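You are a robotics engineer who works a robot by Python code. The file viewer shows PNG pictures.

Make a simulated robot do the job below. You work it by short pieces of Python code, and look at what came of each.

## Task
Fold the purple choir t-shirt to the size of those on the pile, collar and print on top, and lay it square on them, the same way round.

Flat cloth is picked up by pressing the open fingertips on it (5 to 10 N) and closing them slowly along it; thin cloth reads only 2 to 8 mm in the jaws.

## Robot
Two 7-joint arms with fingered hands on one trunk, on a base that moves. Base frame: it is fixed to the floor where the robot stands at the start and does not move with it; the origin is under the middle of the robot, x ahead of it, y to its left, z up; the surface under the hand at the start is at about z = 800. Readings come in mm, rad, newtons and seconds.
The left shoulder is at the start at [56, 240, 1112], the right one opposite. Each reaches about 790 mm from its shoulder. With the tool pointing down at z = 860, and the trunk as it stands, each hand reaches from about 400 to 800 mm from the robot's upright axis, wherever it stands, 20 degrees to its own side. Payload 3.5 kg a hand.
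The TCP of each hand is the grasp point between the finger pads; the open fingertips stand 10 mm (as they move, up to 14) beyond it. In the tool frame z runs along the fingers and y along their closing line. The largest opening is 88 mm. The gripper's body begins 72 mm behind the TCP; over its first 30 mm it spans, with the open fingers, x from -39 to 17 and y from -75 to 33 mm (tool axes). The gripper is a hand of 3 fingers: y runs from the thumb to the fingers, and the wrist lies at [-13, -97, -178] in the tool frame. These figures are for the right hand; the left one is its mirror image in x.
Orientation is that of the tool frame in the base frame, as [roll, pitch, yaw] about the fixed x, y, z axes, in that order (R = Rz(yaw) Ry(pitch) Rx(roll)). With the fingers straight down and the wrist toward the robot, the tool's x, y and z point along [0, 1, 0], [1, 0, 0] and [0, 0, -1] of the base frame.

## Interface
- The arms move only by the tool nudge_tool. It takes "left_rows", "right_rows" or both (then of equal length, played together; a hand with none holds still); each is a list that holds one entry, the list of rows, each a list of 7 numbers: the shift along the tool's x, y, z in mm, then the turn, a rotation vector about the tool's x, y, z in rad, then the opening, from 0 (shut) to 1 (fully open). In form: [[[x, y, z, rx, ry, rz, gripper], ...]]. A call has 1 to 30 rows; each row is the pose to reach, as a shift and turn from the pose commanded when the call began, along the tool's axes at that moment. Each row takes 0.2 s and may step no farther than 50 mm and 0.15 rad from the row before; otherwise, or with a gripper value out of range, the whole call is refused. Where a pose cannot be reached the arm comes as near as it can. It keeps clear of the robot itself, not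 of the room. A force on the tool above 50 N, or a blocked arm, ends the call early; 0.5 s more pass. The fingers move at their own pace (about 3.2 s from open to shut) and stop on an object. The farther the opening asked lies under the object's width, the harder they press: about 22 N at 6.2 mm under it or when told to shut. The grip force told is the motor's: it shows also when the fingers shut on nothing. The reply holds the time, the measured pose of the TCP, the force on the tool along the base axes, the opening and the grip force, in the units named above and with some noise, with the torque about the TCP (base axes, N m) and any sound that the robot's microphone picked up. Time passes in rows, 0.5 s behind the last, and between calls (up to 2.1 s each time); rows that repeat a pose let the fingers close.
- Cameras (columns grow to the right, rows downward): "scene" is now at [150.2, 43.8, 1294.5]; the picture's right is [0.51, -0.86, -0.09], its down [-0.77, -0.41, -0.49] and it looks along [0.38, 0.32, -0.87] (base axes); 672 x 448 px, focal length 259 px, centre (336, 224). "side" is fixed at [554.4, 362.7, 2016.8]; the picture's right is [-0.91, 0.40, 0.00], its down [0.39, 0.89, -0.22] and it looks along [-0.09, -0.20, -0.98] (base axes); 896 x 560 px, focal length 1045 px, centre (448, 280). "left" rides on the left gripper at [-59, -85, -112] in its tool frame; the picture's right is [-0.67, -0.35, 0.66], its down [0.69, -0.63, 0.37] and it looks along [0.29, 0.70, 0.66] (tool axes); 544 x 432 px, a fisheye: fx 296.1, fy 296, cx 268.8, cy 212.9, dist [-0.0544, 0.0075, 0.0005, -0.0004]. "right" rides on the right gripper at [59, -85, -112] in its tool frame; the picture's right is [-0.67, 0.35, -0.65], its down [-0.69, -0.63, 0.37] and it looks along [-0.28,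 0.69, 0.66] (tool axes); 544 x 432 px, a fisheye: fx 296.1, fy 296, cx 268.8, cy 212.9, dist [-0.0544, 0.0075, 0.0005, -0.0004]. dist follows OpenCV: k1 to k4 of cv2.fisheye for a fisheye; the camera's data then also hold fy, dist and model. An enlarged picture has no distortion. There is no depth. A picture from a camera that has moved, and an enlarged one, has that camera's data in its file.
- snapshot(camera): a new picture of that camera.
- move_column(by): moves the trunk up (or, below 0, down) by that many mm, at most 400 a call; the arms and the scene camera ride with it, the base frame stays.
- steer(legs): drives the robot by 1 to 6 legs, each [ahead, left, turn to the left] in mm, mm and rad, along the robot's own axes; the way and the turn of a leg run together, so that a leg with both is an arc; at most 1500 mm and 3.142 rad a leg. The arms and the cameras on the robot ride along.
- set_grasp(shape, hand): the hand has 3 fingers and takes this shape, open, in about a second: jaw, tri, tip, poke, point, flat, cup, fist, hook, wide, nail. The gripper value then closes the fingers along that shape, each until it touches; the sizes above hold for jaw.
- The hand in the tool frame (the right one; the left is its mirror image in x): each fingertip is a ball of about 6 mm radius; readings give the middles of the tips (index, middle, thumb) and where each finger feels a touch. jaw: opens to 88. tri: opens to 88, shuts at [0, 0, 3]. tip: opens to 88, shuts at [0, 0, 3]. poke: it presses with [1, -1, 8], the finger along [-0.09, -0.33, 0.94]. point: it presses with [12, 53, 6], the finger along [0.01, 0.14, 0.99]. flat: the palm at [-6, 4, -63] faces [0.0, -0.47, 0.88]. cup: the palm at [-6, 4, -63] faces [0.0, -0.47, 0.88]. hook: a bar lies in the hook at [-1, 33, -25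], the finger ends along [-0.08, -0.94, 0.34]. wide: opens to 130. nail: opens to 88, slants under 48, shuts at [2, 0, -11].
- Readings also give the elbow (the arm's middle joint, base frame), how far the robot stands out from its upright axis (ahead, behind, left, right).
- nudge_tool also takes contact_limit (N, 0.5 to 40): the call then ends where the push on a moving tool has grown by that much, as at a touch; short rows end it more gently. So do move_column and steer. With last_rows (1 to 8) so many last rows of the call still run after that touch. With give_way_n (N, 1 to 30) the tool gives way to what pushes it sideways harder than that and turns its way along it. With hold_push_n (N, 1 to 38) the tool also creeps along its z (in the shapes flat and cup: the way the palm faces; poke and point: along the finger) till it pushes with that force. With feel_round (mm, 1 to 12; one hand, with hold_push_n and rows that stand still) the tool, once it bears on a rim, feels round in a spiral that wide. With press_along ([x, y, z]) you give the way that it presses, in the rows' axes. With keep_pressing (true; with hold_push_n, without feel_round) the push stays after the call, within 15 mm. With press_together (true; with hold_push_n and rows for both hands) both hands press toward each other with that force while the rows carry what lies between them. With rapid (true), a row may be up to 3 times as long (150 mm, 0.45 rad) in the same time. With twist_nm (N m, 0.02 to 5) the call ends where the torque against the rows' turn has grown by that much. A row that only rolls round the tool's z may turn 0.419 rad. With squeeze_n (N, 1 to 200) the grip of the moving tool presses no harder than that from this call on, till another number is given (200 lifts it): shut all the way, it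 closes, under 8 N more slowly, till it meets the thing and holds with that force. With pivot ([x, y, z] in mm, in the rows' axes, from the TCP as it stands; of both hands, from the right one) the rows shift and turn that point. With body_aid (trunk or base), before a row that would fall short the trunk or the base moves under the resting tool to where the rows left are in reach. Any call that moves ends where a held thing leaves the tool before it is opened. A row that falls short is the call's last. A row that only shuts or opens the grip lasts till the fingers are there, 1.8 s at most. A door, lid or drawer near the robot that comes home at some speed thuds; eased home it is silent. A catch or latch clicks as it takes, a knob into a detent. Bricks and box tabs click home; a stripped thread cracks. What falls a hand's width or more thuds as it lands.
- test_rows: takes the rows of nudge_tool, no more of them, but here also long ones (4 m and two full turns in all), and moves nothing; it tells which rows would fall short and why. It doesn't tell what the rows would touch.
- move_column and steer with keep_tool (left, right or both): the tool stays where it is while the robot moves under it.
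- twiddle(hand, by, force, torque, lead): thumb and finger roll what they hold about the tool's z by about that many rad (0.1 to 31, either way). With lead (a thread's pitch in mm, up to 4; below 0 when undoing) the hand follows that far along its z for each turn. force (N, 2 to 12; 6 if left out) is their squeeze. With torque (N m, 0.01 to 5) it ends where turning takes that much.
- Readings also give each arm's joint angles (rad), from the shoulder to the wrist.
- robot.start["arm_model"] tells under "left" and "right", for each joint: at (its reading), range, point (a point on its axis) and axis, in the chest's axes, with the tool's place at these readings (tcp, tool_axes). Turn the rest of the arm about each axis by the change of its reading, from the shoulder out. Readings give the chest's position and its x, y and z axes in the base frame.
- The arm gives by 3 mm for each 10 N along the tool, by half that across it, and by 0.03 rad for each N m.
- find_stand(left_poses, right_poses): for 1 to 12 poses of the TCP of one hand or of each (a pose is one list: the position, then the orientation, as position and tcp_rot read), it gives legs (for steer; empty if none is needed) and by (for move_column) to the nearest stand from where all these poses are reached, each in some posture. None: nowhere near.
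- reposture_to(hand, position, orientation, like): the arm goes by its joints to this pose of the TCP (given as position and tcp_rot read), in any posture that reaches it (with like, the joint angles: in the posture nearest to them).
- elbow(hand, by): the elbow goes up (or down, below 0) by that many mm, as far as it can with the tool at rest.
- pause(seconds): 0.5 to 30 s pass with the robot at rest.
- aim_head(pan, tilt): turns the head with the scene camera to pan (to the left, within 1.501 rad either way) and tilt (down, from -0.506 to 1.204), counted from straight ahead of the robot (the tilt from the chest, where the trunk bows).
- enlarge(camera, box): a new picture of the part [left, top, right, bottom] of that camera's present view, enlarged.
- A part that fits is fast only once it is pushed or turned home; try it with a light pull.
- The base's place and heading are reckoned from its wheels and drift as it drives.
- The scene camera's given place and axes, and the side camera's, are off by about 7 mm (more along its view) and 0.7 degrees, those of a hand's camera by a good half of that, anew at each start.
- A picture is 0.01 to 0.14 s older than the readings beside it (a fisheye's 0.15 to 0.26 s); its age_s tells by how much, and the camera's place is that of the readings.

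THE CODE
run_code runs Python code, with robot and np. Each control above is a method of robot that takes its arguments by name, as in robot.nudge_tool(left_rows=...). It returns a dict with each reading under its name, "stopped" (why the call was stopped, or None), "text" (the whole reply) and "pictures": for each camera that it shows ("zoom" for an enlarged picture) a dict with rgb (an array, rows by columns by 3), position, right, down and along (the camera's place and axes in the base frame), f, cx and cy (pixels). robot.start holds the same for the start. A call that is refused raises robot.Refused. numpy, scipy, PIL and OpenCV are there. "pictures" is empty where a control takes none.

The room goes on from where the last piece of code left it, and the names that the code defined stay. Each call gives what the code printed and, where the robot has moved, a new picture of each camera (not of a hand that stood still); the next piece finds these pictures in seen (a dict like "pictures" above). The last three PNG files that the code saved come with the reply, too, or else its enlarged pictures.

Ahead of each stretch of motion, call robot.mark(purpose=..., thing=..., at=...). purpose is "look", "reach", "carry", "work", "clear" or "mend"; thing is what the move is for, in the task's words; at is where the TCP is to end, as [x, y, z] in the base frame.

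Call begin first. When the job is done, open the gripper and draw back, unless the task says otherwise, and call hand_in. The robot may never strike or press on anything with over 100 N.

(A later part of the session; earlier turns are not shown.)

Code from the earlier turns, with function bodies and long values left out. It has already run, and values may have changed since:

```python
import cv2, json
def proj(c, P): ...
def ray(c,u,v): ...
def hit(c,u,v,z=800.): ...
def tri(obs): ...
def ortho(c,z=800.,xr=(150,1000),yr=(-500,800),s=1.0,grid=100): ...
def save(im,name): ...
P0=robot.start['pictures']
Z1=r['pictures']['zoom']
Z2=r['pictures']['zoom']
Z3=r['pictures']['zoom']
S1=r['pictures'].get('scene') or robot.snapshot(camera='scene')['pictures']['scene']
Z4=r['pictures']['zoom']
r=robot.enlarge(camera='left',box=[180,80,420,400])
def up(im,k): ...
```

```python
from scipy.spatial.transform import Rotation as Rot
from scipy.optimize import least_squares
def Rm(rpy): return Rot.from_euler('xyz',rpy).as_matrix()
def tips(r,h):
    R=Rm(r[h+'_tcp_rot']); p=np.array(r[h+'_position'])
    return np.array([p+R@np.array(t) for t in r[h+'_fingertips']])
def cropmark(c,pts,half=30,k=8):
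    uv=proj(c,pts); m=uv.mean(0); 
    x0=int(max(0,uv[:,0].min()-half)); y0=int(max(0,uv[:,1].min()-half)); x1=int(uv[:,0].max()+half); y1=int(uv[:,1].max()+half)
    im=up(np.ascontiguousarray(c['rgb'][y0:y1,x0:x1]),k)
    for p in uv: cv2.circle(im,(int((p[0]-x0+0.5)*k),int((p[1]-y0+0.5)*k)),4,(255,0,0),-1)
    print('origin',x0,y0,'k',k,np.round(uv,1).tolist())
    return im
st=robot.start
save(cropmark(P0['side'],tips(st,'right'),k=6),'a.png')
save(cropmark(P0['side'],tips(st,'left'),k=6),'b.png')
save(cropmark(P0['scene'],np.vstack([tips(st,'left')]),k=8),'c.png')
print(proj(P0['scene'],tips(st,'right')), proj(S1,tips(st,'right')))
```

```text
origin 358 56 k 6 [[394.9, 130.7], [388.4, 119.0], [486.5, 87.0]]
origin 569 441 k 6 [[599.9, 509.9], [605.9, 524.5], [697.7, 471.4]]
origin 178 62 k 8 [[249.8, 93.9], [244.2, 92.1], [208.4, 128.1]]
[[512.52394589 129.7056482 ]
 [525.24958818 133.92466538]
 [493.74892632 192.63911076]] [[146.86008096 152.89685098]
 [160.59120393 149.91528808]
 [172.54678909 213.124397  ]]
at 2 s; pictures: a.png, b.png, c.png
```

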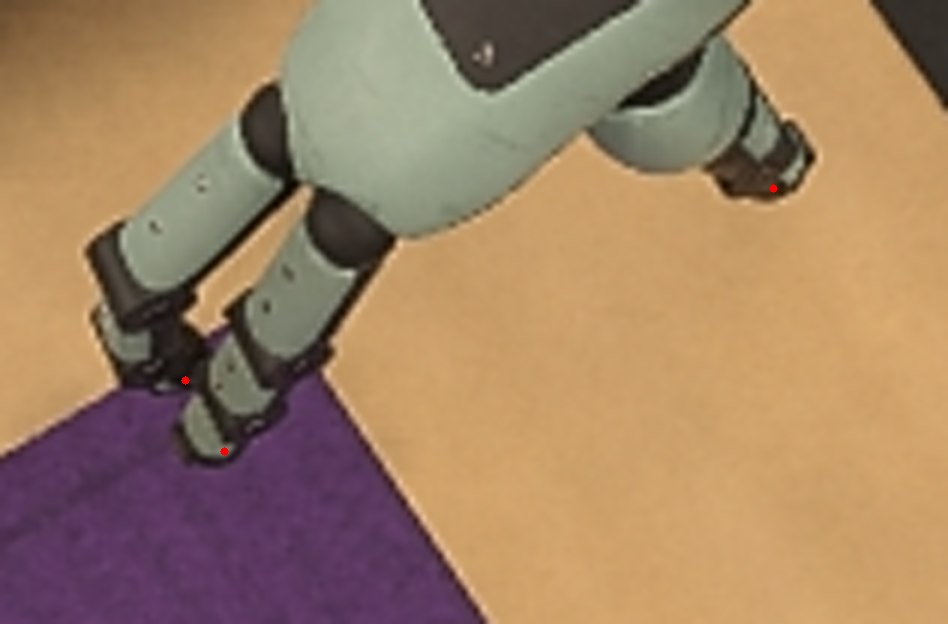

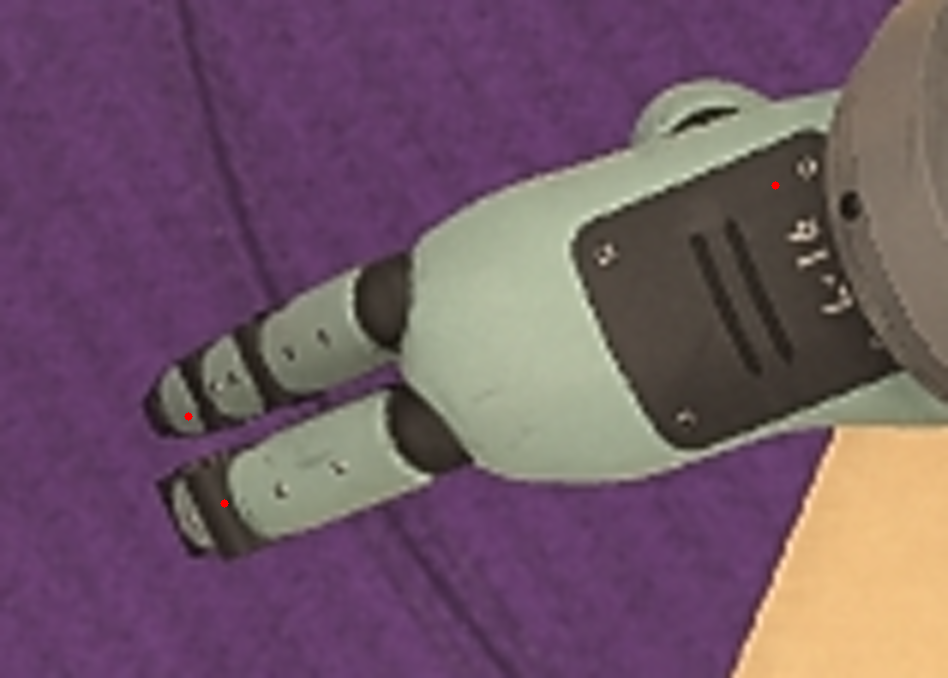

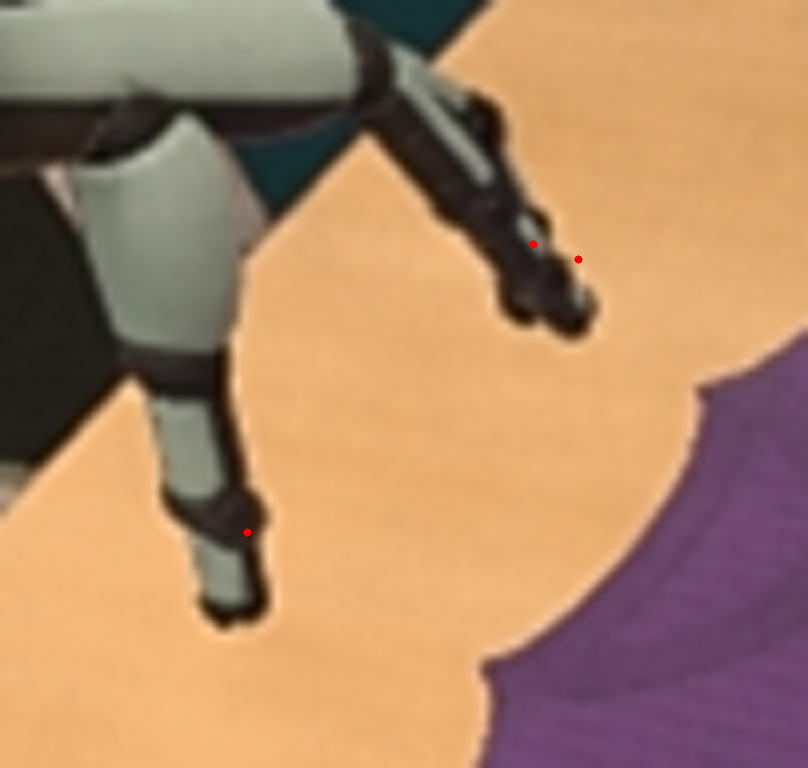

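```python
obsxy={
'scene':(P0['scene'],dict(HN=(399,-115),AN=(333,293),SN1=(290,271),SN2=(187,387),NN=(457,602),NF=(608,624),SF2=(932,500),SF1=(872,360),AF=(818,368),TF=(657,401),BF=(663,356),BN=(488,329),N1=(502,349),TNL=(112,786),TFL=(869,899))),
'scene2':(S1,dict(HN=(394,-104),HF=(876,-28),AN=(328,304),SN1=(287,282),BN=(487,340),TFR=(1121,-738))),
'side':(P0['side'],dict(HF=(898,-43),AN=(341,296),SN1=(297,271),N1=(512,350),BF=(676,357),BN=(501,330))),
'right':(P0['right'],dict(HN=(405,-107),HF=(903,-36),AF=(846,382),SF1=(903,373),N1=(517,365),BF=(685,370),TF=(679,419),BN=(506,344))),
'left':(P0['left'],dict(AN=(347,297),SN1=(303,270),SN2=(197,395),N1=(525,350),BF=(698,356),TF=(690,403),BN=(513,330),AF=(861,368),SF1=(924,357),SF2=(988,500)))}
camof={'scene':'scene','scene2':'scene','side':'side','right':'right','left':'left'}
def adj(c,e):
    c=dict(c); M=np.array([c['right'],c['down'],c['along']]).T
    c['position']=np.array(c['position'])+M@e[:3]
    M2=M@Rot.from_rotvec(e[3:6]).as_matrix()
    c['right'],c['down'],c['along']=M2.T
    return c
OBS=[]
for k,(c,d) in obsxy.items():
    for n,(x,y) in d.items(): OBS.append((camof[k],c,n,proj(c,[x,y,800.])))
tr=tips(st,'right'); tl=tips(st,'left')
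TIP=[('side',P0['side'],tr[0],(358+210/6-.5,56+440/6-.5),1.5),('side',P0['side'],tr[1],(358+160/6-.5,56+368/6-.5),2),('side',P0['side'],tr[2],(358+757/6-.5,56+175/6-.5),2),
('side',P0['side'],tl[0],(569+180/6-.5,441+405/6-.5),2),('side',P0['side'],tl[1],(569+205/6-.5,441+505/6-.5),3),
('scene',P0['scene'],tl[0],(178+570/8-.5,62+312/8-.5),1),('scene',P0['scene'],tl[1],(178+525/8-.5,62+300/8-.5),1),('scene',P0['scene'],tl[2],(178+233/8-.5,62+598/8-.5),1),
('scene',P0['scene'],tr[2],(496,202),1.5),('scene',S1,tr[2],(172,224),1.5)]
names=sorted({o[2] for o in OBS}); cams=['scene','side','right','left']
def res(x):
    E={k:x[6*i:6*i+6] for i,k in enumerate(cams)}; zt=x[24]; P=x[25:].reshape(-1,2); out=[]
    for k,c,n,uv in OBS:
        p=P[names.index(n)]; out+=list((proj(adj(c,E[k]),[p[0],p[1],zt])-uv)/(1.0 if k=='side' else 0.7))
    for k,c,p,uv,s in TIP: out+=list((proj(adj(c,E[k]),p)-uv)/s)
    for k in cams:
        s=1 if k in('scene','side') else .55
        out+=list(E[k]/(s*np.array([4.5,4.5,8,.008,.008,.008])))
    out.append((zt-801)/5)
    return np.array(out)
x0=np.zeros(25+2*len(names)); x0[24]=800
for i,n in enumerate(names):
    x0[25+2*i:27+2*i]=np.mean([d[n] for c,d in obsxy.values() if n in d],0)
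sol=least_squares(res,x0,x_scale='jac'); x=sol.x
E={k:x[6*i:6*i+6] for i,k in enumerate(cams)}
print(sol.cost,x[24]); 
for k in cams: print(k,np.round(E[k],4))
KP={n:x[25+2*i:27+2*i] for i,n in enumerate(names)}
for n in names: print(n,np.round(KP[n]))
print(np.round(res(x),1))
```

```text
22.23684273315169 806.8388420309004
scene [-1.3179e+00 -7.7932e+00  1.0760e+00  7.4000e-03  2.6000e-03  9.8000e-03]
side [ 1.4863e+00 -1.0277e+00  4.2125e+00 -2.8000e-03  6.0000e-04  3.3000e-03]
right [ 1.0376e+00  2.0041e+00  1.5788e+00 -1.8000e-03  2.8000e-03 -5.3000e-03]
left [ 4.0307e+00  3.0206e+00  3.6699e+00 -7.8000e-03  3.3000e-03 -1.3000e-03]
AF [831. 370.]
AN [342. 299.]
BF [675. 358.]
BN [500. 333.]
HF [892. -38.]
HN [ 404. -109.]
N1 [512. 352.]
NF [623. 628.]
NN [471. 607.]
SF1 [887. 361.]
SF2 [947. 497.]
SN1 [300. 275.]
SN2 [197. 393.]
TF [668. 403.]
TFL [891. 906.]
TFR [1137. -758.]
TNL [128. 794.]
[-0.1 -0.2 -0.8  0.1  0.6  0.3 -0.7  0.2 -0.  -0.  -0.  -0.   1.2  0.5
  0.4 -0.6 -0.3 -0.2 -0.2  0.1  0.1 -0.3  0.5 -0.9 -0.1  0.3 -0.   0.
 -0.  -0.  -0.   0.3  0.2 -0.5 -1.6  0.1  1.2  0.1  0.3  0.  -0.   0.
  0.4  0.1 -0.1 -0.4 -0.8  0.6 -0.  -0.  -0.5 -0.   0.4  0.1  0.2  0.1
  0.4 -0.3 -0.4 -0.1 -0.1  0.1  0.5  0.2 -0.3 -0.2  0.3  0.6 -0.3 -0.
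  1.1 -1.3 -0.6  1.2 -0.1 -0.4 -0.1  0.3  0.5  0.4 -0.3  0.2  0.   0.
  0.  -0.6  0.3  0.5 -0.4  0.8 -0.3 -0.3  0.6 -0.1  0.1 -0.3  0.2  0.2
  0.8 -0.5 -0.   0.6 -0.1  0.3  0.9 -0.3 -1.  -0.9  0.2  0.2 -0.3 -1.7
  0.1  0.9  0.3  1.2  0.3 -0.2  0.5 -0.3  0.1  0.4  0.4  0.8  0.4 -0.4
  0.6 -1.2  1.6  1.2  0.8 -1.8  0.8 -0.3  1.2]
at 2 s; pictures: none, as the robot has not moved
```

```python
TH=np.radians(8.35); A_=np.array([np.cos(TH),np.sin(TH),0]); B_=np.array([-np.sin(TH),np.cos(TH),0]); Zv=np.array([0,0,1.])
def T(a,b,z): return a*A_+b*B_+z*Zv      # table frame (same origin as base) -> base
def toT(p): p=np.asarray(p,float); return np.array([p[0]*A_[0]+p[1]*A_[1],p[0]*B_[0]+p[1]*B_[1]]+list(p[2:]))
for n in names: print(n,np.round(toT(KP[n])))
def cal(c,k): return adj(c,E[k])
def orthoT(c,z=805.,ar=(150,1050),br=(-950,850),s=1.0,grid=100):
    xs=np.arange(ar[1],ar[0],-1/s); ys=np.arange(br[1],br[0],-1/s)
    X,Y=np.meshgrid(xs,ys,indexing='ij'); P=X[...,None]*A_+Y[...,None]*B_+z*Zv
    uv=proj(c,P).astype(np.float32)
    im=cv2.remap(np.ascontiguousarray(c['rgb']),uv[...,0],uv[...,1],cv2.INTER_CUBIC)
    if grid:
        ov=im.copy()
        for x in range(int(np.ceil(ar[0]/grid))*grid,ar[1]+1,grid):
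            r=int((ar[1]-x)*s); cv2.line(ov,(0,r),(im.shape[1],r),(255,255,255),1)
            for I in (im,ov): cv2.putText(I,str(x),(2,r-2),0,0.4,(0,255,255),1)
        for y in range(int(np.ceil(br[0]/grid))*grid,br[1]+1,grid):
            q=int((br[1]-y)*s); cv2.line(ov,(q,0),(q,im.shape[0]),(255,255,255),1)
            for I in (im,ov): cv2.putText(I,str(y),(q+2,12),0,0.4,(0,255,255),1)
        im=cv2.addWeighted(im,0.75,ov,0.25,0)
    return im
z1,z2,z3,z4=cal(Z1,'right'),cal(Z2,'scene'),cal(Z3,'side'),cal(Z4,'scene')
for nm,o in dict(top_near_fold=[(z1,86,396),(z2,505,320),(z3,776,22),(z4,292,385)],
   top_far_fold=[(z2,510,52),(z3,195,328),(z4,103,160)],
   bottom_near_fold=[(z1,46,385),(z2,468,326),(z3,783,70),(z4,281,410)],
   neck_near=[(z1,381,423),(z4,539,155)],neck_far=[(z1,374,250),(z4,432,72)],
   sh_near=[(z1,375,515),(z4,569,203)],sh_far=[(z1,366,180),(z4,372,42)]).items():
    P,e=tri(o); print(nm,np.round(toT(P)),[list(q) for q in e])
ims=[orthoT(c,z=850,ar=(250,700),br=(-680,-180),s=1.3,grid=50) for c in (z4,z1,cal(P0['side'],'side'),cal(P0['scene'],'scene'))]
save(np.vstack([np.hstack(ims[:2]),np.hstack(ims[2:])]),'a.png')
```

```text
AF [876. 245.]
AN [382. 246.]
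BF [720. 256.]
BN [543. 256.]
HF [ 877. -167.]
HN [ 383. -166.]
N1 [557. 274.]
NF [708. 531.]
NN [554. 532.]
SF1 [930. 228.]
SF2 [1009.  355.]
SN1 [336. 228.]
SN2 [253. 361.]
TF [720. 302.]
TFL [1014.  767.]
TFR [1015. -915.]
TNL [241. 767.]
top_near_fold [ 328. -262.  851.] [[np.float64(-1.3), np.float64(2.8)], [np.float64(-0.1), np.float64(1.3)], [np.float64(-3.4), np.float64(-2.3)], [np.float64(-2.7), np.float64(-0.8)]]
top_far_fold [ 591. -272.  855.] [[np.float64(-1.7), np.float64(-0.4)], [np.float64(-2.3), np.float64(-5.0)], [np.float64(-0.7), np.float64(0.9)]]
bottom_near_fold [ 328. -257.  816.] [[np.float64(-0.6), np.float64(0.7)], [np.float64(-1.0), np.float64(-1.3)], [np.float64(-1.0), np.float64(-2.1)], [np.float64(0.1), np.float64(0.5)]]
neck_near [ 380. -614.  845.] [[np.float64(-0.1), np.float64(0.2)], [np.float64(-0.0), np.float64(-0.3)]]
neck_far [ 524. -614.  847.] [[np.float64(0.2), np.float64(-0.0)], [np.float64(-0.0), np.float64(0.1)]]
sh_near [ 319. -574.  858.] [[np.float64(-0.5), np.float64(0.6)], [np.float64(-0.0), np.float64(-0.8)]]
sh_far [ 586. -585.  856.] [[np.float64(-0.2), np.float64(0.2)], [np.float64(-0.1), np.float64(-0.5)]]
at 2 s; pictures: a.png
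```

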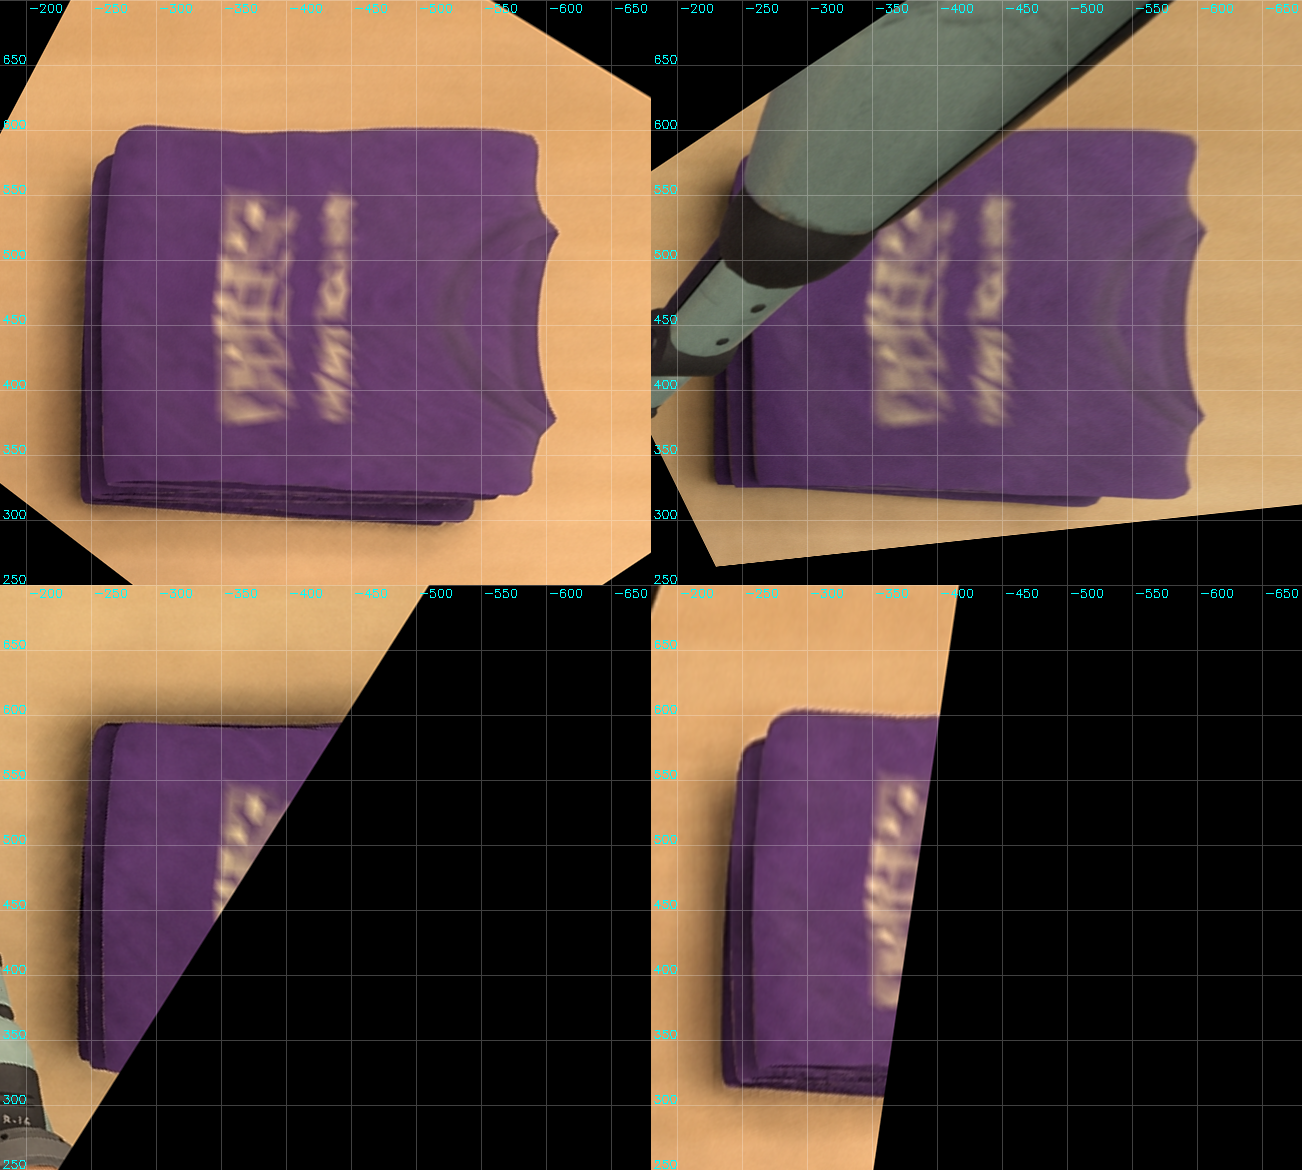

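```python
r=robot.enlarge(camera='side',box=[480,0,896,340])
r=robot.enlarge(camera='scene',box=[100,230,672,448])
yaw0=np.pi/2+TH
def pose(a,b,z,R=None):
    R=Rm([np.pi,0,yaw0]) if R is None else R
    return list(T(a,b,z))+list(Rot.from_matrix(R).as_euler('xyz'))
for L,Rr in [([pose(494,485,812)],[pose(494,-150,812)]),([pose(494,485,812),pose(770,485,815)],[pose(494,-150,812),pose(770,-150,815)]),
             ([pose(494,485,812),pose(770,485,815),pose(400,485,1340)],[pose(494,-150,812),pose(770,-150,815),pose(400,-150,1340)])]:
    r=robot.find_stand(left_poses=L,right_poses=Rr); print(r['text'])
```

```text
legs: []
by: 0.0
legs: [[75.0, 75.0, 0.0]]
by: -100.0
legs: [[75.0, 150.0, 0.0]]
by: 0.0
at 2 s; pictures: scene, side, 011_zoom.png, 012_zoom.png
```

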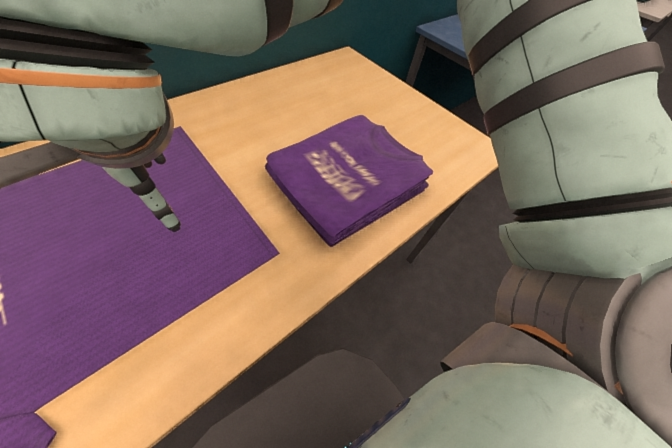

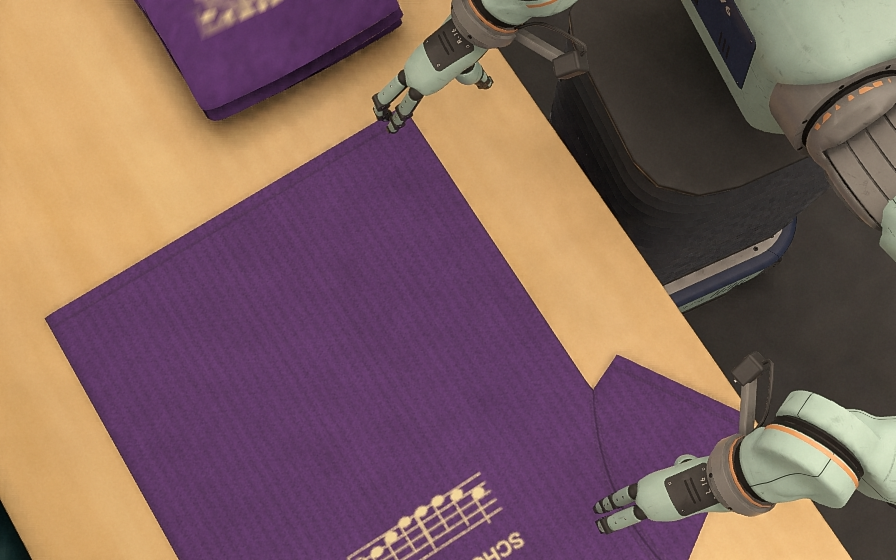

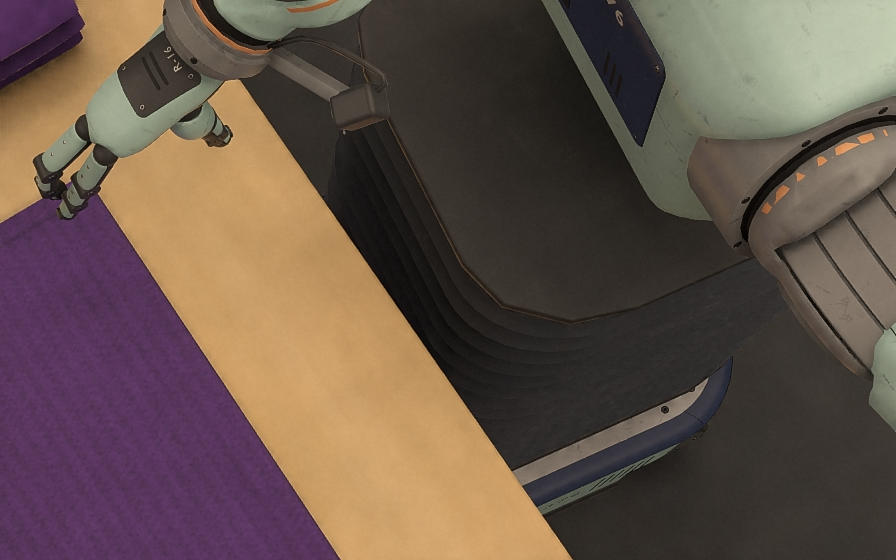

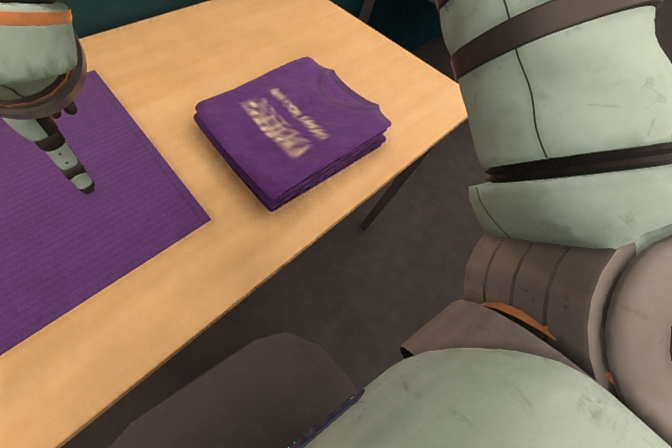

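```python
AM=robot.start['arm_model']
def fk(h,q):
    m=AM[h]; R=np.eye(3); t=np.zeros(3); pts=[]
    for i in range(7):
        p=np.array(m['point'][i]); ax=np.array(m['axis'][i]); ax/=np.linalg.norm(ax)
        pts.append(R@p+t)
        Ri=Rot.from_rotvec(ax*(q[i]-m['at'][i])).as_matrix()
        t=R@(p-Ri@p)+t; R=R@Ri
    return R@np.array(m['tcp'])+t, R@np.array(m['tool_axes']).T, np.array(pts)
def chest(r): return np.array(r['chest position']), np.array(r['chest axes']).T
def ik(h,p,R,ch,q0,w=3.0):
    cp,cR=ch; pc=cR.T@(np.array(p)-cp); Rc=cR.T@R; rg=np.array(AM[h]['range']); q0=np.clip(q0,rg[:,0]+.03,rg[:,1]-.03)
    def f(q):
        a,b,_=fk(h,q); return np.concatenate([a-pc,300*Rot.from_matrix(b@Rc.T).as_rotvec(),w*0.1*(q-q0)])
    s=least_squares(f,q0,bounds=(rg[:,0]+.02,rg[:,1]-.02),max_nfev=60)
    return s.x,np.linalg.norm(s.fun[:6]),cR@fk(h,s.x)[2][3]+cp
def Rtool(yaw=0,tilt=0,lean=0):
    # yaw: turn of the hand to the left from facing the table; tilt: fingers swing toward tool +y; lean: about tool y
    return Rm([np.pi,0,np.pi/2+TH+np.radians(yaw)])@Rot.from_rotvec([-np.radians(tilt),0,0]).as_matrix()@Rot.from_rotvec([0,np.radians(lean),0]).as_matrix()
print(np.round(Rtool(0,30),2))
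for h in ['left','right']:
    a,b,pts=fk(h,st[h+'_joint angles']); cp,cR=chest(st); print(cR@a+cp, st[h+'_position'], np.linalg.norm(np.diff(pts,axis=0),axis=1).round())
def chest_at(a,b,yaw=0,dz=0,pitch=10.45,fwd=26):
    Rz=Rot.from_euler('z',TH+np.radians(yaw)).as_matrix()
    return T(a,b,0)+Rz@np.array([fwd,0,1115+dz]), Rz@Rot.from_euler('y',np.radians(pitch)).as_matrix()
def chk(h,ps,ch,q0=None):
    q=np.array(st[h+'_joint angles'] if q0 is None else q0)
    for p in ps:
        q,e,el=ik(h,T(*p[:3]),Rtool(*p[3:]),ch,q); print(h,p,'err %.1f'%e,np.round(q,2),np.round(toT(el)))
for dz in (0,-100):
    ch=chest_at(30,168,dz=dz)
    chk('left',[(500,485,950,0,0),(766,485,812,0,0),(766,485,1000,0,30),(800,485,1320,0,80),(830,485,1320,0,85),(650,485,1180,0,60),(450,485,1000,0,40),(290,485,825,0,25)],ch)
```

```text
[[-0.15  0.86  0.49]
 [ 0.99  0.13  0.07]
 [ 0.    0.5  -0.87]]
[ 371.80894085  415.9833776  1030.32967459] [374.2, 418.0, 1027.0] [ 67.  90. 213.  96. 194.  55.]
[ 402.41070863    2.66978556 1071.94959221] [405.1, 4.2, 1069.5] [ 67.  90. 213.  96. 194.  55.]
left (500, 485, 950, 0, 0) err 0.0 [-0.83  2.15  0.87  2.12  1.42 -0.88  1.38] [ 192.  659. 1238.]
left (766, 485, 812, 0, 0) err 158.5 [-1.13  2.55  0.82  1.49  1.39 -0.32  1.15] [ 291.  595. 1219.]
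left (766, 485, 1000, 0, 30) err 48.2 [-1.13  2.55  1.03  1.41  0.59 -0.39  1.85] [ 292.  591. 1223.]
left (800, 485, 1320, 0, 80) err 40.4 [-1.13  2.55  1.44  1.17 -0.38 -0.61  2.57] [ 292.  585. 1233.]
left (830, 485, 1320, 0, 85) err 73.3 [-1.13  2.55  1.4   1.16 -0.49 -0.67  2.74] [ 292.  586. 1232.]
left (650, 485, 1180, 0, 60) err 0.0 [-1.04  2.2   1.25  1.91  0.15 -0.87  2.25] [ 210.  652. 1234.]
left (450, 485, 1000, 0, 40) err 27.3 [-1.13  1.8   0.92  2.49  0.04 -0.97  2.23] [ 100.  696. 1196.]
left (290, 485, 825, 0, 25) err 34.6 [-0.89  0.95 -0.    2.49 -0.62 -0.48  1.64] [-108.  629. 1040.]
left (500, 485, 950, 0, 0) err 0.0 [-0.44  2.1   0.78  2.07  1.86 -1.13  1.19] [ 168.  660. 1155.]
left (766, 485, 812, 0, 0) err 114.0 [-1.13  2.55  0.99  1.37  1.75 -0.5   0.83] [ 292.  592. 1122.]
left (766, 485, 1000, 0, 30) err 25.8 [-1.13  2.55  1.28  1.26  1.23 -0.49  1.15] [ 293.  587. 1129.]
left (800, 485, 1320, 0, 80) err 60.1 [-1.04  2.55  1.57  1.08 -0.19 -0.41  2.21] [ 286.  580. 1153.]
left (830, 485, 1320, 0, 85) err 89.2 [-1.08  2.55  1.57  1.07 -0.43 -0.47  2.47] [ 289.  582. 1146.]
left (650, 485, 1180, 0, 60) err 0.0 [-0.89  2.2   1.37  1.78  0.55 -0.74  1.8 ] [ 204.  646. 1151.]
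left (450, 485, 1000, 0, 40) err 25.7 [-1.13  1.67  1.45  2.49  0.81 -0.89  1.66] [  62.  696. 1100.]
left (290, 485, 825, 0, 25) err 94.6 [-1.13  1.06  0.53  2.49 -0.26 -0.14  1.53] [-105.  645. 1015.]
at 2 s; pictures: none, as the robot has not moved
```

```python
import time
def fkJ(h,q):
    m=AMn[h]; R=np.eye(3); t=np.zeros(3); pts=np.zeros((7,3)); axs=np.zeros((7,3))
    for i in range(7):
        p=m['p'][i]; K=m['K'][i]; d=q[i]-m['at'][i]
        pts[i]=R@p+t; axs[i]=R@m['ax'][i]
        Ri=np.eye(3)+np.sin(d)*K+(1-np.cos(d))*m['K2'][i]
        t=R@(p-Ri@p)+t; R=R@Ri
    e=R@m['tcp']+t
    return e,R@m['ta'],pts,np.vstack([np.cross(axs,e-pts).T,300*axs.T])
AMn={}
for h in AM:
    m=AM[h]; ax=np.array(m['axis']); ax/=np.linalg.norm(ax,axis=1)[:,None]
    K=[np.array([[0,-a[2],a[1]],[a[2],0,-a[0]],[-a[1],a[0],0]]) for a in ax]
    U,_,V=np.linalg.svd(np.array(m['tool_axes']).T)
    AMn[h]=dict(p=np.array(m['point']),ax=ax,K=K,K2=[k@k for k in K],at=np.array(m['at']),tcp=np.array(m['tcp']),ta=U@V,rg=np.array(m['range']))
def ik(h,p,R,ch,q0,it=60,mid=0.0):
    cp,cR=ch; pc=cR.T@(np.array(p)-cp); Rc=cR.T@R; rg=AMn[h]['rg']; lo,hi=rg[:,0]+.04,rg[:,1]-.04; q=np.clip(np.array(q0,float),lo,hi)
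    for k in range(it):
        a,b,pts,J=fkJ(h,q); e=np.concatenate([pc-a,300*Rot.from_matrix(Rc@b.T).as_rotvec()])
        if np.linalg.norm(e)<0.05: break
        fr=np.ones(7)
        for _ in range(3):
            Jf=J*fr; dq=Jf.T@np.linalg.solve(Jf@Jf.T+150*np.eye(6),e)
            blk=((q<=lo+1e-6)&(dq<0))|((q>=hi-1e-6)&(dq>0))
            if not blk.any(): break
            fr[blk]=0
        n=np.abs(dq).max(); q=np.clip(q+dq*min(1,0.3/max(n,1e-9)),lo,hi)
    return q,np.linalg.norm(e),cR@pts[3]+cp
rng=np.random.default_rng(0)
def allik(h,p,ch,n=30):
    rg=AMn[h]['rg']; out=[]
    for i in range(n):
        q,e,el=ik(h,T(*p[:3]),Rtool(*p[3:]),ch,rng.uniform(rg[:,0],rg[:,1])); out.append((e,q,el))
    out.sort(key=lambda o:o[0]); return out
for dz in (0,-100):
  ch=chest_at(30,168,dz=dz)
  for p in [(766,485,812,0,0),(830,485,1320,0,85),(290,485,825,0,25)]:
    o=allik('left',p,ch); print(dz,p)
    for e,q,el in o[:7]: print('   %.1f'%e,np.round(q,2),np.round(toT(el)))
```

```text
0 (766, 485, 812, 0, 0)
   0.0 [ 1.2   0.55 -0.34  0.59 -2.75  1.09  2.89] [ 383.  488. 1010.]
   0.0 [ 1.22  0.58 -0.48  0.59 -2.63  1.05  2.94] [ 383.  494. 1016.]
   0.0 [ 1.56  0.72 -1.89  0.6   2.16 -0.6   0.33] [ 400.  499. 1090.]
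   0.0 [ 1.22  0.3   0.51  0.59  0.33 -1.19  0.08] [388. 441. 997.]
   0.0 [ 1.2   0.54 -0.32  0.59 -2.77  1.09  2.88] [ 383.  487. 1010.]
   0.0 [ 1.2   0.55 -0.36  0.59 -2.73  1.08  2.9 ] [ 383.  489. 1011.]
   0.0 [ 1.68  0.64 -2.42  0.6   2.82 -0.48  0.06] [ 408.  476. 1108.]
0 (830, 485, 1320, 0, 85)
   0.0 [ 1.81  0.13  1.4   0.95  0.92 -0.71 -1.52] [ 415.  355. 1141.]
   0.0 [ 1.65  0.19  1.03  0.94  1.   -0.56 -1.32] [ 417.  381. 1107.]
   0.0 [ 1.43  0.61  0.01  0.93  0.15 -0.11  0.36] [ 401.  494. 1087.]
   0.0 [ 1.44  0.53  0.18  0.93  0.71 -0.15 -0.35] [ 406.  475. 1081.]
   0.0 [ 1.63  0.98 -0.98  0.94 -0.81 -0.45  2.38] [ 374.  555. 1161.]
   0.0 [ 2.04  1.02 -1.93  0.95 -0.49 -0.77  2.96] [ 360.  539. 1242.]
   0.0 [ 1.79  0.13  1.37  0.95 -2.58  0.7   1.28] [ 415.  357. 1138.]
0 (290, 485, 825, 0, 25)
   39.4 [-0.89  0.94 -0.    2.47  2.25  0.45 -1.71] [-109.  628. 1038.]
   39.4 [-0.89  0.94 -0.    2.47  2.25  0.45 -1.71] [-109.  628. 1038.]
   39.4 [-0.89  0.94 -0.    2.47  2.25  0.45 -1.71] [-109.  628. 1038.]
   39.4 [-0.89  0.94 -0.    2.47 -0.66 -0.45  1.67] [-109.  628. 1038.]
   39.4 [-0.89  0.94 -0.    2.47 -0.66 -0.45  1.67] [-109.  628. 1038.]
   39.4 [-0.89  0.94 -0.    2.47 -0.66 -0.45  1.67] [-109.  628. 1038.]
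   39.4 [-0.89  0.94 -0.    2.47 -0.66 -0.45  1.67] [-109.  628. 1038.]
-100 (766, 485, 812, 0, 0)
   0.0 [1.55 0.12 1.35 0.8  2.04 1.38 2.18] [410. 376. 962.]
   0.0 [1.34 0.25 0.71 0.79 2.5  1.52 2.38] [401. 419. 924.]
   0.0 [ 1.48  0.14  1.17  0.8  -0.16 -1.43 -0.1 ] [408. 386. 948.]
   0.0 [ 1.25  0.48  0.09  0.79  0.78 -1.5   0.39] [391. 476. 922.]
   0.0 [ 1.3   0.31  0.53  0.79  0.41 -1.53  0.21] [397. 436. 920.]
   0.0 [1.92 0.26 2.45 0.79 1.27 0.88 2.13] [ 416.  379. 1058.]
   0.0 [ 1.28  0.66 -0.39  0.79  1.13 -1.37  0.52] [386. 512. 944.]
-100 (830, 485, 1320, 0, 85)
   0.0 [ 1.76  0.72 -0.27  0.61 -2.8   0.08 -2.85] [ 399.  486. 1089.]
   0.0 [ 1.76  0.72 -0.26  0.61 -2.79  0.08 -2.88] [ 399.  486. 1089.]
   0.0 [ 2.28  0.83 -2.42  0.62  2.42  0.54 -0.12] [ 362.  480. 1188.]
   0.0 [ 2.23  0.88 -2.18  0.62  2.34  0.49 -0.24] [ 363.  491. 1179.]
   0.0 [ 1.79  0.78 -0.51  0.61 -0.42 -0.09  1.36] [ 394.  496. 1098.]
   0.0 [ 1.94  0.34  1.2   0.62  0.78 -0.49 -1.38] [ 409.  401. 1105.]
   0.0 [ 1.76  0.71 -0.25  0.61 -2.74  0.09 -2.94] [ 400.  485. 1089.]
-100 (290, 485, 825, 0, 25)
   86.5 [ 2.93  1.7   2.    2.47  1.33  1.43 -0.81] [ 140.  676. 1151.]
   86.5 [ 2.93  1.7   2.    2.47  1.33  1.43 -0.81] [ 140.  676. 1151.]
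   86.5 [ 2.93  1.7   2.    2.47  1.33  1.43 -0.81] [ 140.  676. 1151.]
   89.1 [ 2.93  1.58  1.97  2.47 -1.04 -1.44 -2.96] [ 152.  661. 1181.]
   89.1 [ 2.93  1.58  1.97  2.47 -1.04 -1.44 -2.96] [ 152.  661. 1181.]
   99.4 [-1.11  1.05  0.53  2.47 -0.08 -0.11  1.32] [-107.  643. 1009.]
   99.4 [-1.11  1.05  0.53  2.47 -0.08 -0.11  1.33] [-107.  643. 1009.]
at 2 s; pictures: none, as the robot has not moved
```

```python
def best(h,p,ch,n=8):
    o=allik(h,p,ch,n); return o[0][0],o[0][1][3]
for a in (-25,0,20):
  for dz in (-40,0,50):
    ch=chest_at(a,166,dz=dz); s=''
    for p in [(766,478,812,0,0),(860,478,1320,0,80),(330,478,820,0,0),(330,478,820,0,20),(360,478,820,0,20),(400,478,900,0,20),(450,478,1000,0,20)]:
        e,q4=best('left',p,ch); s+=' | %3.0f %.2f'%(e,q4)
    print(a,dz,s)
im=orthoT(cal(P0['scene'],'scene'),z=806,ar=(200,1050),br=(150,600),s=1.5,grid=50)
im2=orthoT(cal(P0['left'],'left'),z=806,ar=(200,1050),br=(150,600),s=1.5,grid=50)
save(np.hstack([im,im2]),'a.png')
```

```text
-25 -40  |  35 0.12 |  47 0.28 |   3 2.47 |  25 2.47 |   4 2.47 |   0 2.47 |   0 2.29
-25 0  |  39 0.37 |  45 0.12 |   0 2.44 |  12 2.46 |   0 2.46 |   7 2.47 |   0 2.44
-25 50  |  54 0.43 |  32 0.16 |   0 2.41 |   0 2.42 |   0 2.33 |   0 2.47 |   0 2.41
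0 -40  |   9 0.32 |  24 0.32 |  22 2.47 |  40 2.47 |  35 2.47 |  20 2.47 |   0 2.39
0 0  |  16 0.43 |  14 0.25 |  10 2.47 |  18 2.47 |   1 2.46 |   9 2.47 |   0 2.47
0 50  |  27 0.46 |   5 0.19 |   0 2.46 |   0 2.43 |   0 2.39 |   0 2.42 |   0 2.47
20 -40  |   0 0.58 |   3 0.20 |  36 2.47 |  44 2.47 |  32 2.47 |  40 2.47 |  11 2.47
20 0  |   0 0.40 |   0 0.48 |  20 2.47 |  34 2.47 |  22 2.47 |  25 2.47 |   0 2.47
20 50  |  12 0.07 |   0 0.65 |   4 2.47 |   0 2.46 |   0 2.43 |  17 2.47 |  14 2.47
at 2 s; pictures: a.png
```

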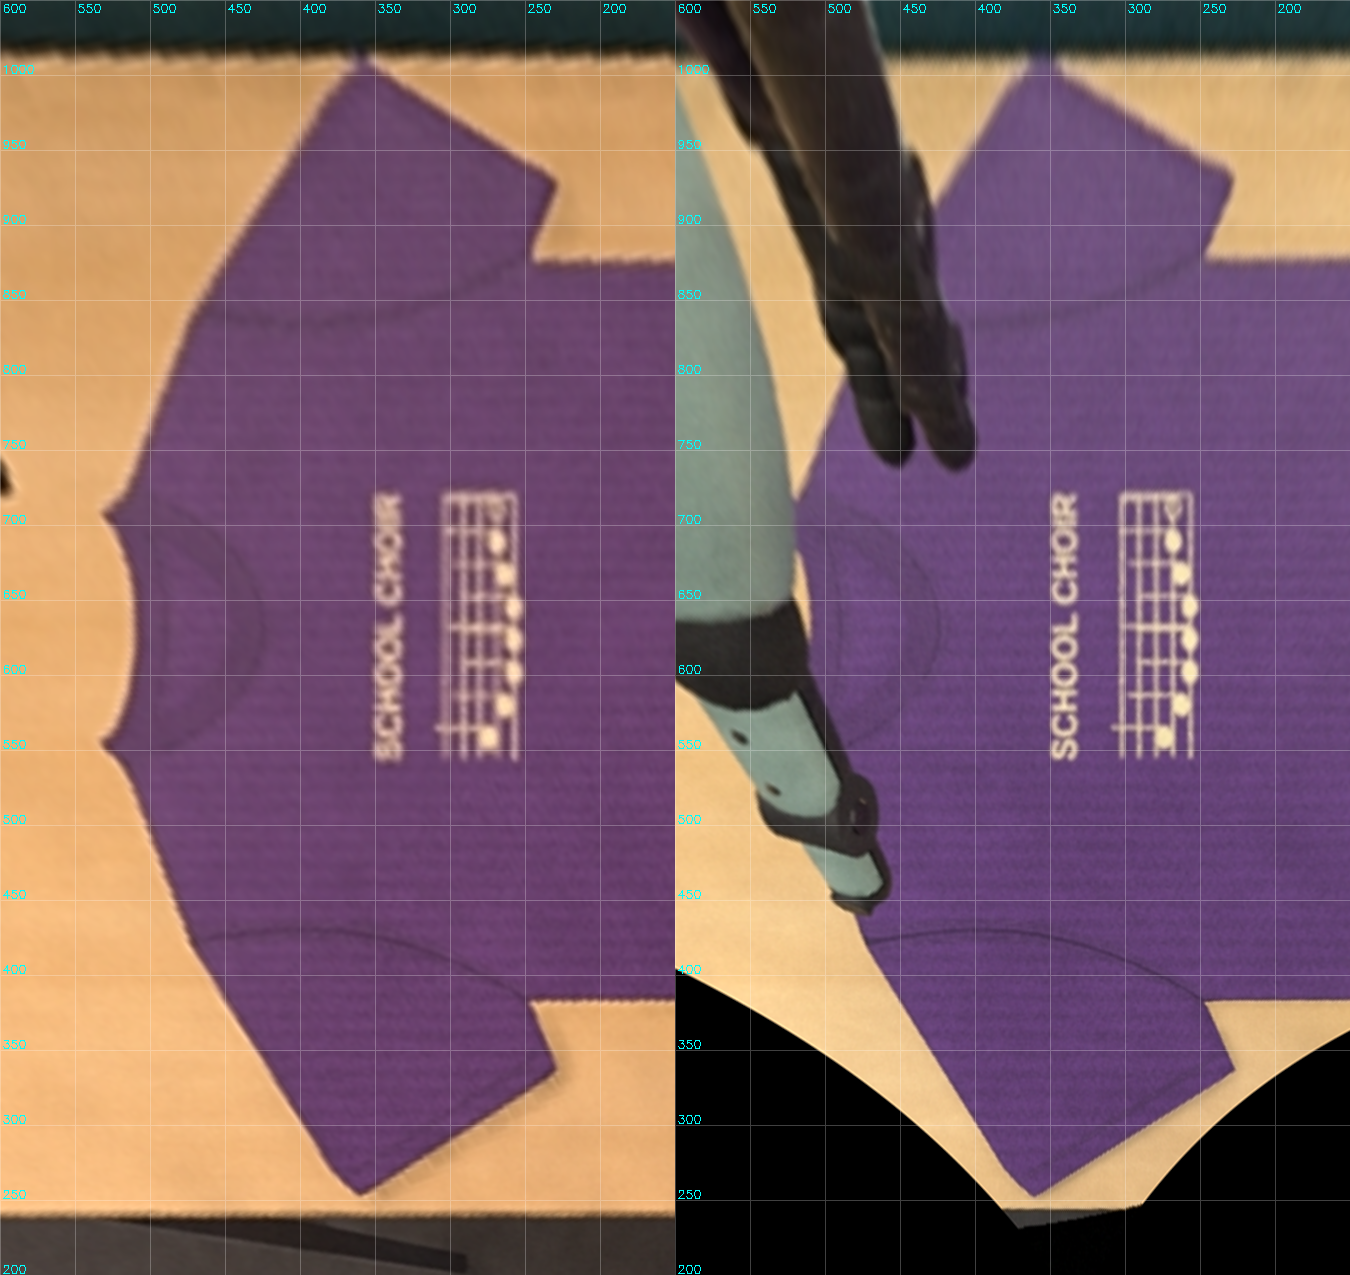

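```python
ims=[]
for z in (700,800):
    row=[]
    for c in (cal(P0['scene'],'scene'),cal(P0['side'],'side'),cal(S1,'scene')):
        im=ortho(c,z=z,xr=(0,300),yr=(-220,220),s=1.1,grid=50)
        row.append(np.clip(im.astype(float)*2,0,255).astype(np.uint8))
    ims.append(np.hstack(row))
save(np.vstack(ims),'a.png')
```

```text
at 2 s; pictures: a.png
```

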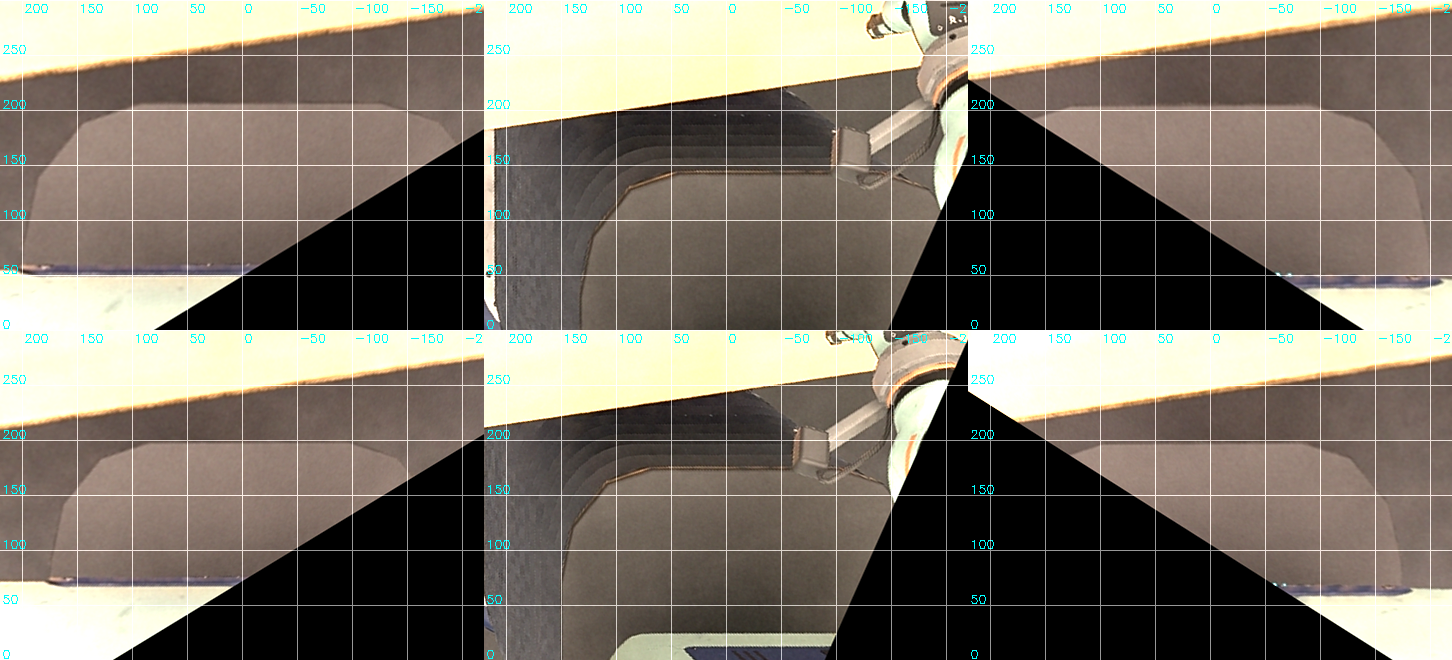

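```python
LAST=[None]
def show(r,keys=('position','contact_force','opening','gripper_force','joint angles')):
    LAST[0]=r
    print('t',r['time'],'stopped:',r['stopped'])
    for h in ('left','right'):
        R=Rm(r[h+'_tcp_rot'])
        print(h,'T',np.round(toT(r[h+'_position']),1),'z',np.round(toT(R[:,2]),2),'y',np.round(toT(R[:,1]),2),'F',r[h+'_contact_force'],'open',r[h+'_opening'],'gf',r[h+'_gripper_force'],'q',np.round(r[h+'_joint angles'],2))
    b=r['robot x, y, heading']; print('base T',np.round(toT(b[:2]),1),'hd %.2f'%np.degrees(b[2]-TH),'chest',np.round(toT(r['chest position'])),'pitch %.1f'%np.degrees(np.arcsin(-r['chest axes'][0][2])),r['trunk travel left (down, up)'])
    known=tuple(k+':' for k in robot.start.keys())
    for l in r['text'].split('\n'):
        if not l.startswith(known): print('  >',l)
def leg_to(r,a,b,yaw=0):
    x,y,hd=r['robot x, y, heading']; d=T(a,b,0)[:2]-[x,y]; th=TH+np.radians(yaw)-hd; m=hd+th/2
    k=1 if abs(th)<1e-4 else (th/2)/np.sin(th/2)
    return [float(k*(d[0]*np.cos(m)+d[1]*np.sin(m))),float(k*(-d[0]*np.sin(m)+d[1]*np.cos(m))),float(th)]
robot.mark(purpose='reach',thing='purple choir t-shirt, far shoulder and hem',at=T(766,470,815).tolist())
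lg=leg_to(st,20,162); print(lg)
r=robot.steer(legs=[lg]); show(r)
r=robot.aim_head(pan=0,tilt=0.62); show(r)
```

```text
[6.919691956465599, 162.15630879796672, 0.1477349925415265]
t 3.8 stopped: None
left T [ 393.2  577.5 1027.3] z [-0. -0. -1.] y [ 1.  0. -0.] F [-0.8, 0.0, -0.5] open 87.6 gf 0.0 q [-0.4   1.45  0.96  2.26  1.94 -1.61  1.  ]
right T [ 424.7  163.9 1069.4] z [-0.  0. -1.] y [ 1. -0. -0.] F [2.1, -0.7, 0.7] open 87.6 gf 0.1 q [ 2.18  0.79 -1.37  2.14 -2.31  1.89 -1.9 ]
base T [ 20.6 155.4] hd 0.02 chest [  46.  161. 1115.] pitch 10.5 [-194.0, 261.0]
t 5.1 stopped: None
left T [ 393.3  577.1 1027.3] z [-0. -0. -1.] y [ 1.  0. -0.] F [0.9, 0.3, 0.2] open 87.6 gf 0.1 q [-0.4   1.45  0.96  2.25  1.94 -1.61  1.  ]
right T [ 424.6  163.5 1069.4] z [-0.  0. -1.] y [ 1. -0. -0.] F [1.4, -0.8, 0.4] open 87.6 gf 0.0 q [ 2.19  0.79 -1.37  2.14 -2.31  1.89 -1.9 ]
base T [ 20.6 155.2] hd 0.02 chest [  46.  161. 1115.] pitch 10.5 [-194.0, 261.0]
at 5 s; pictures: scene, right, left, side
```

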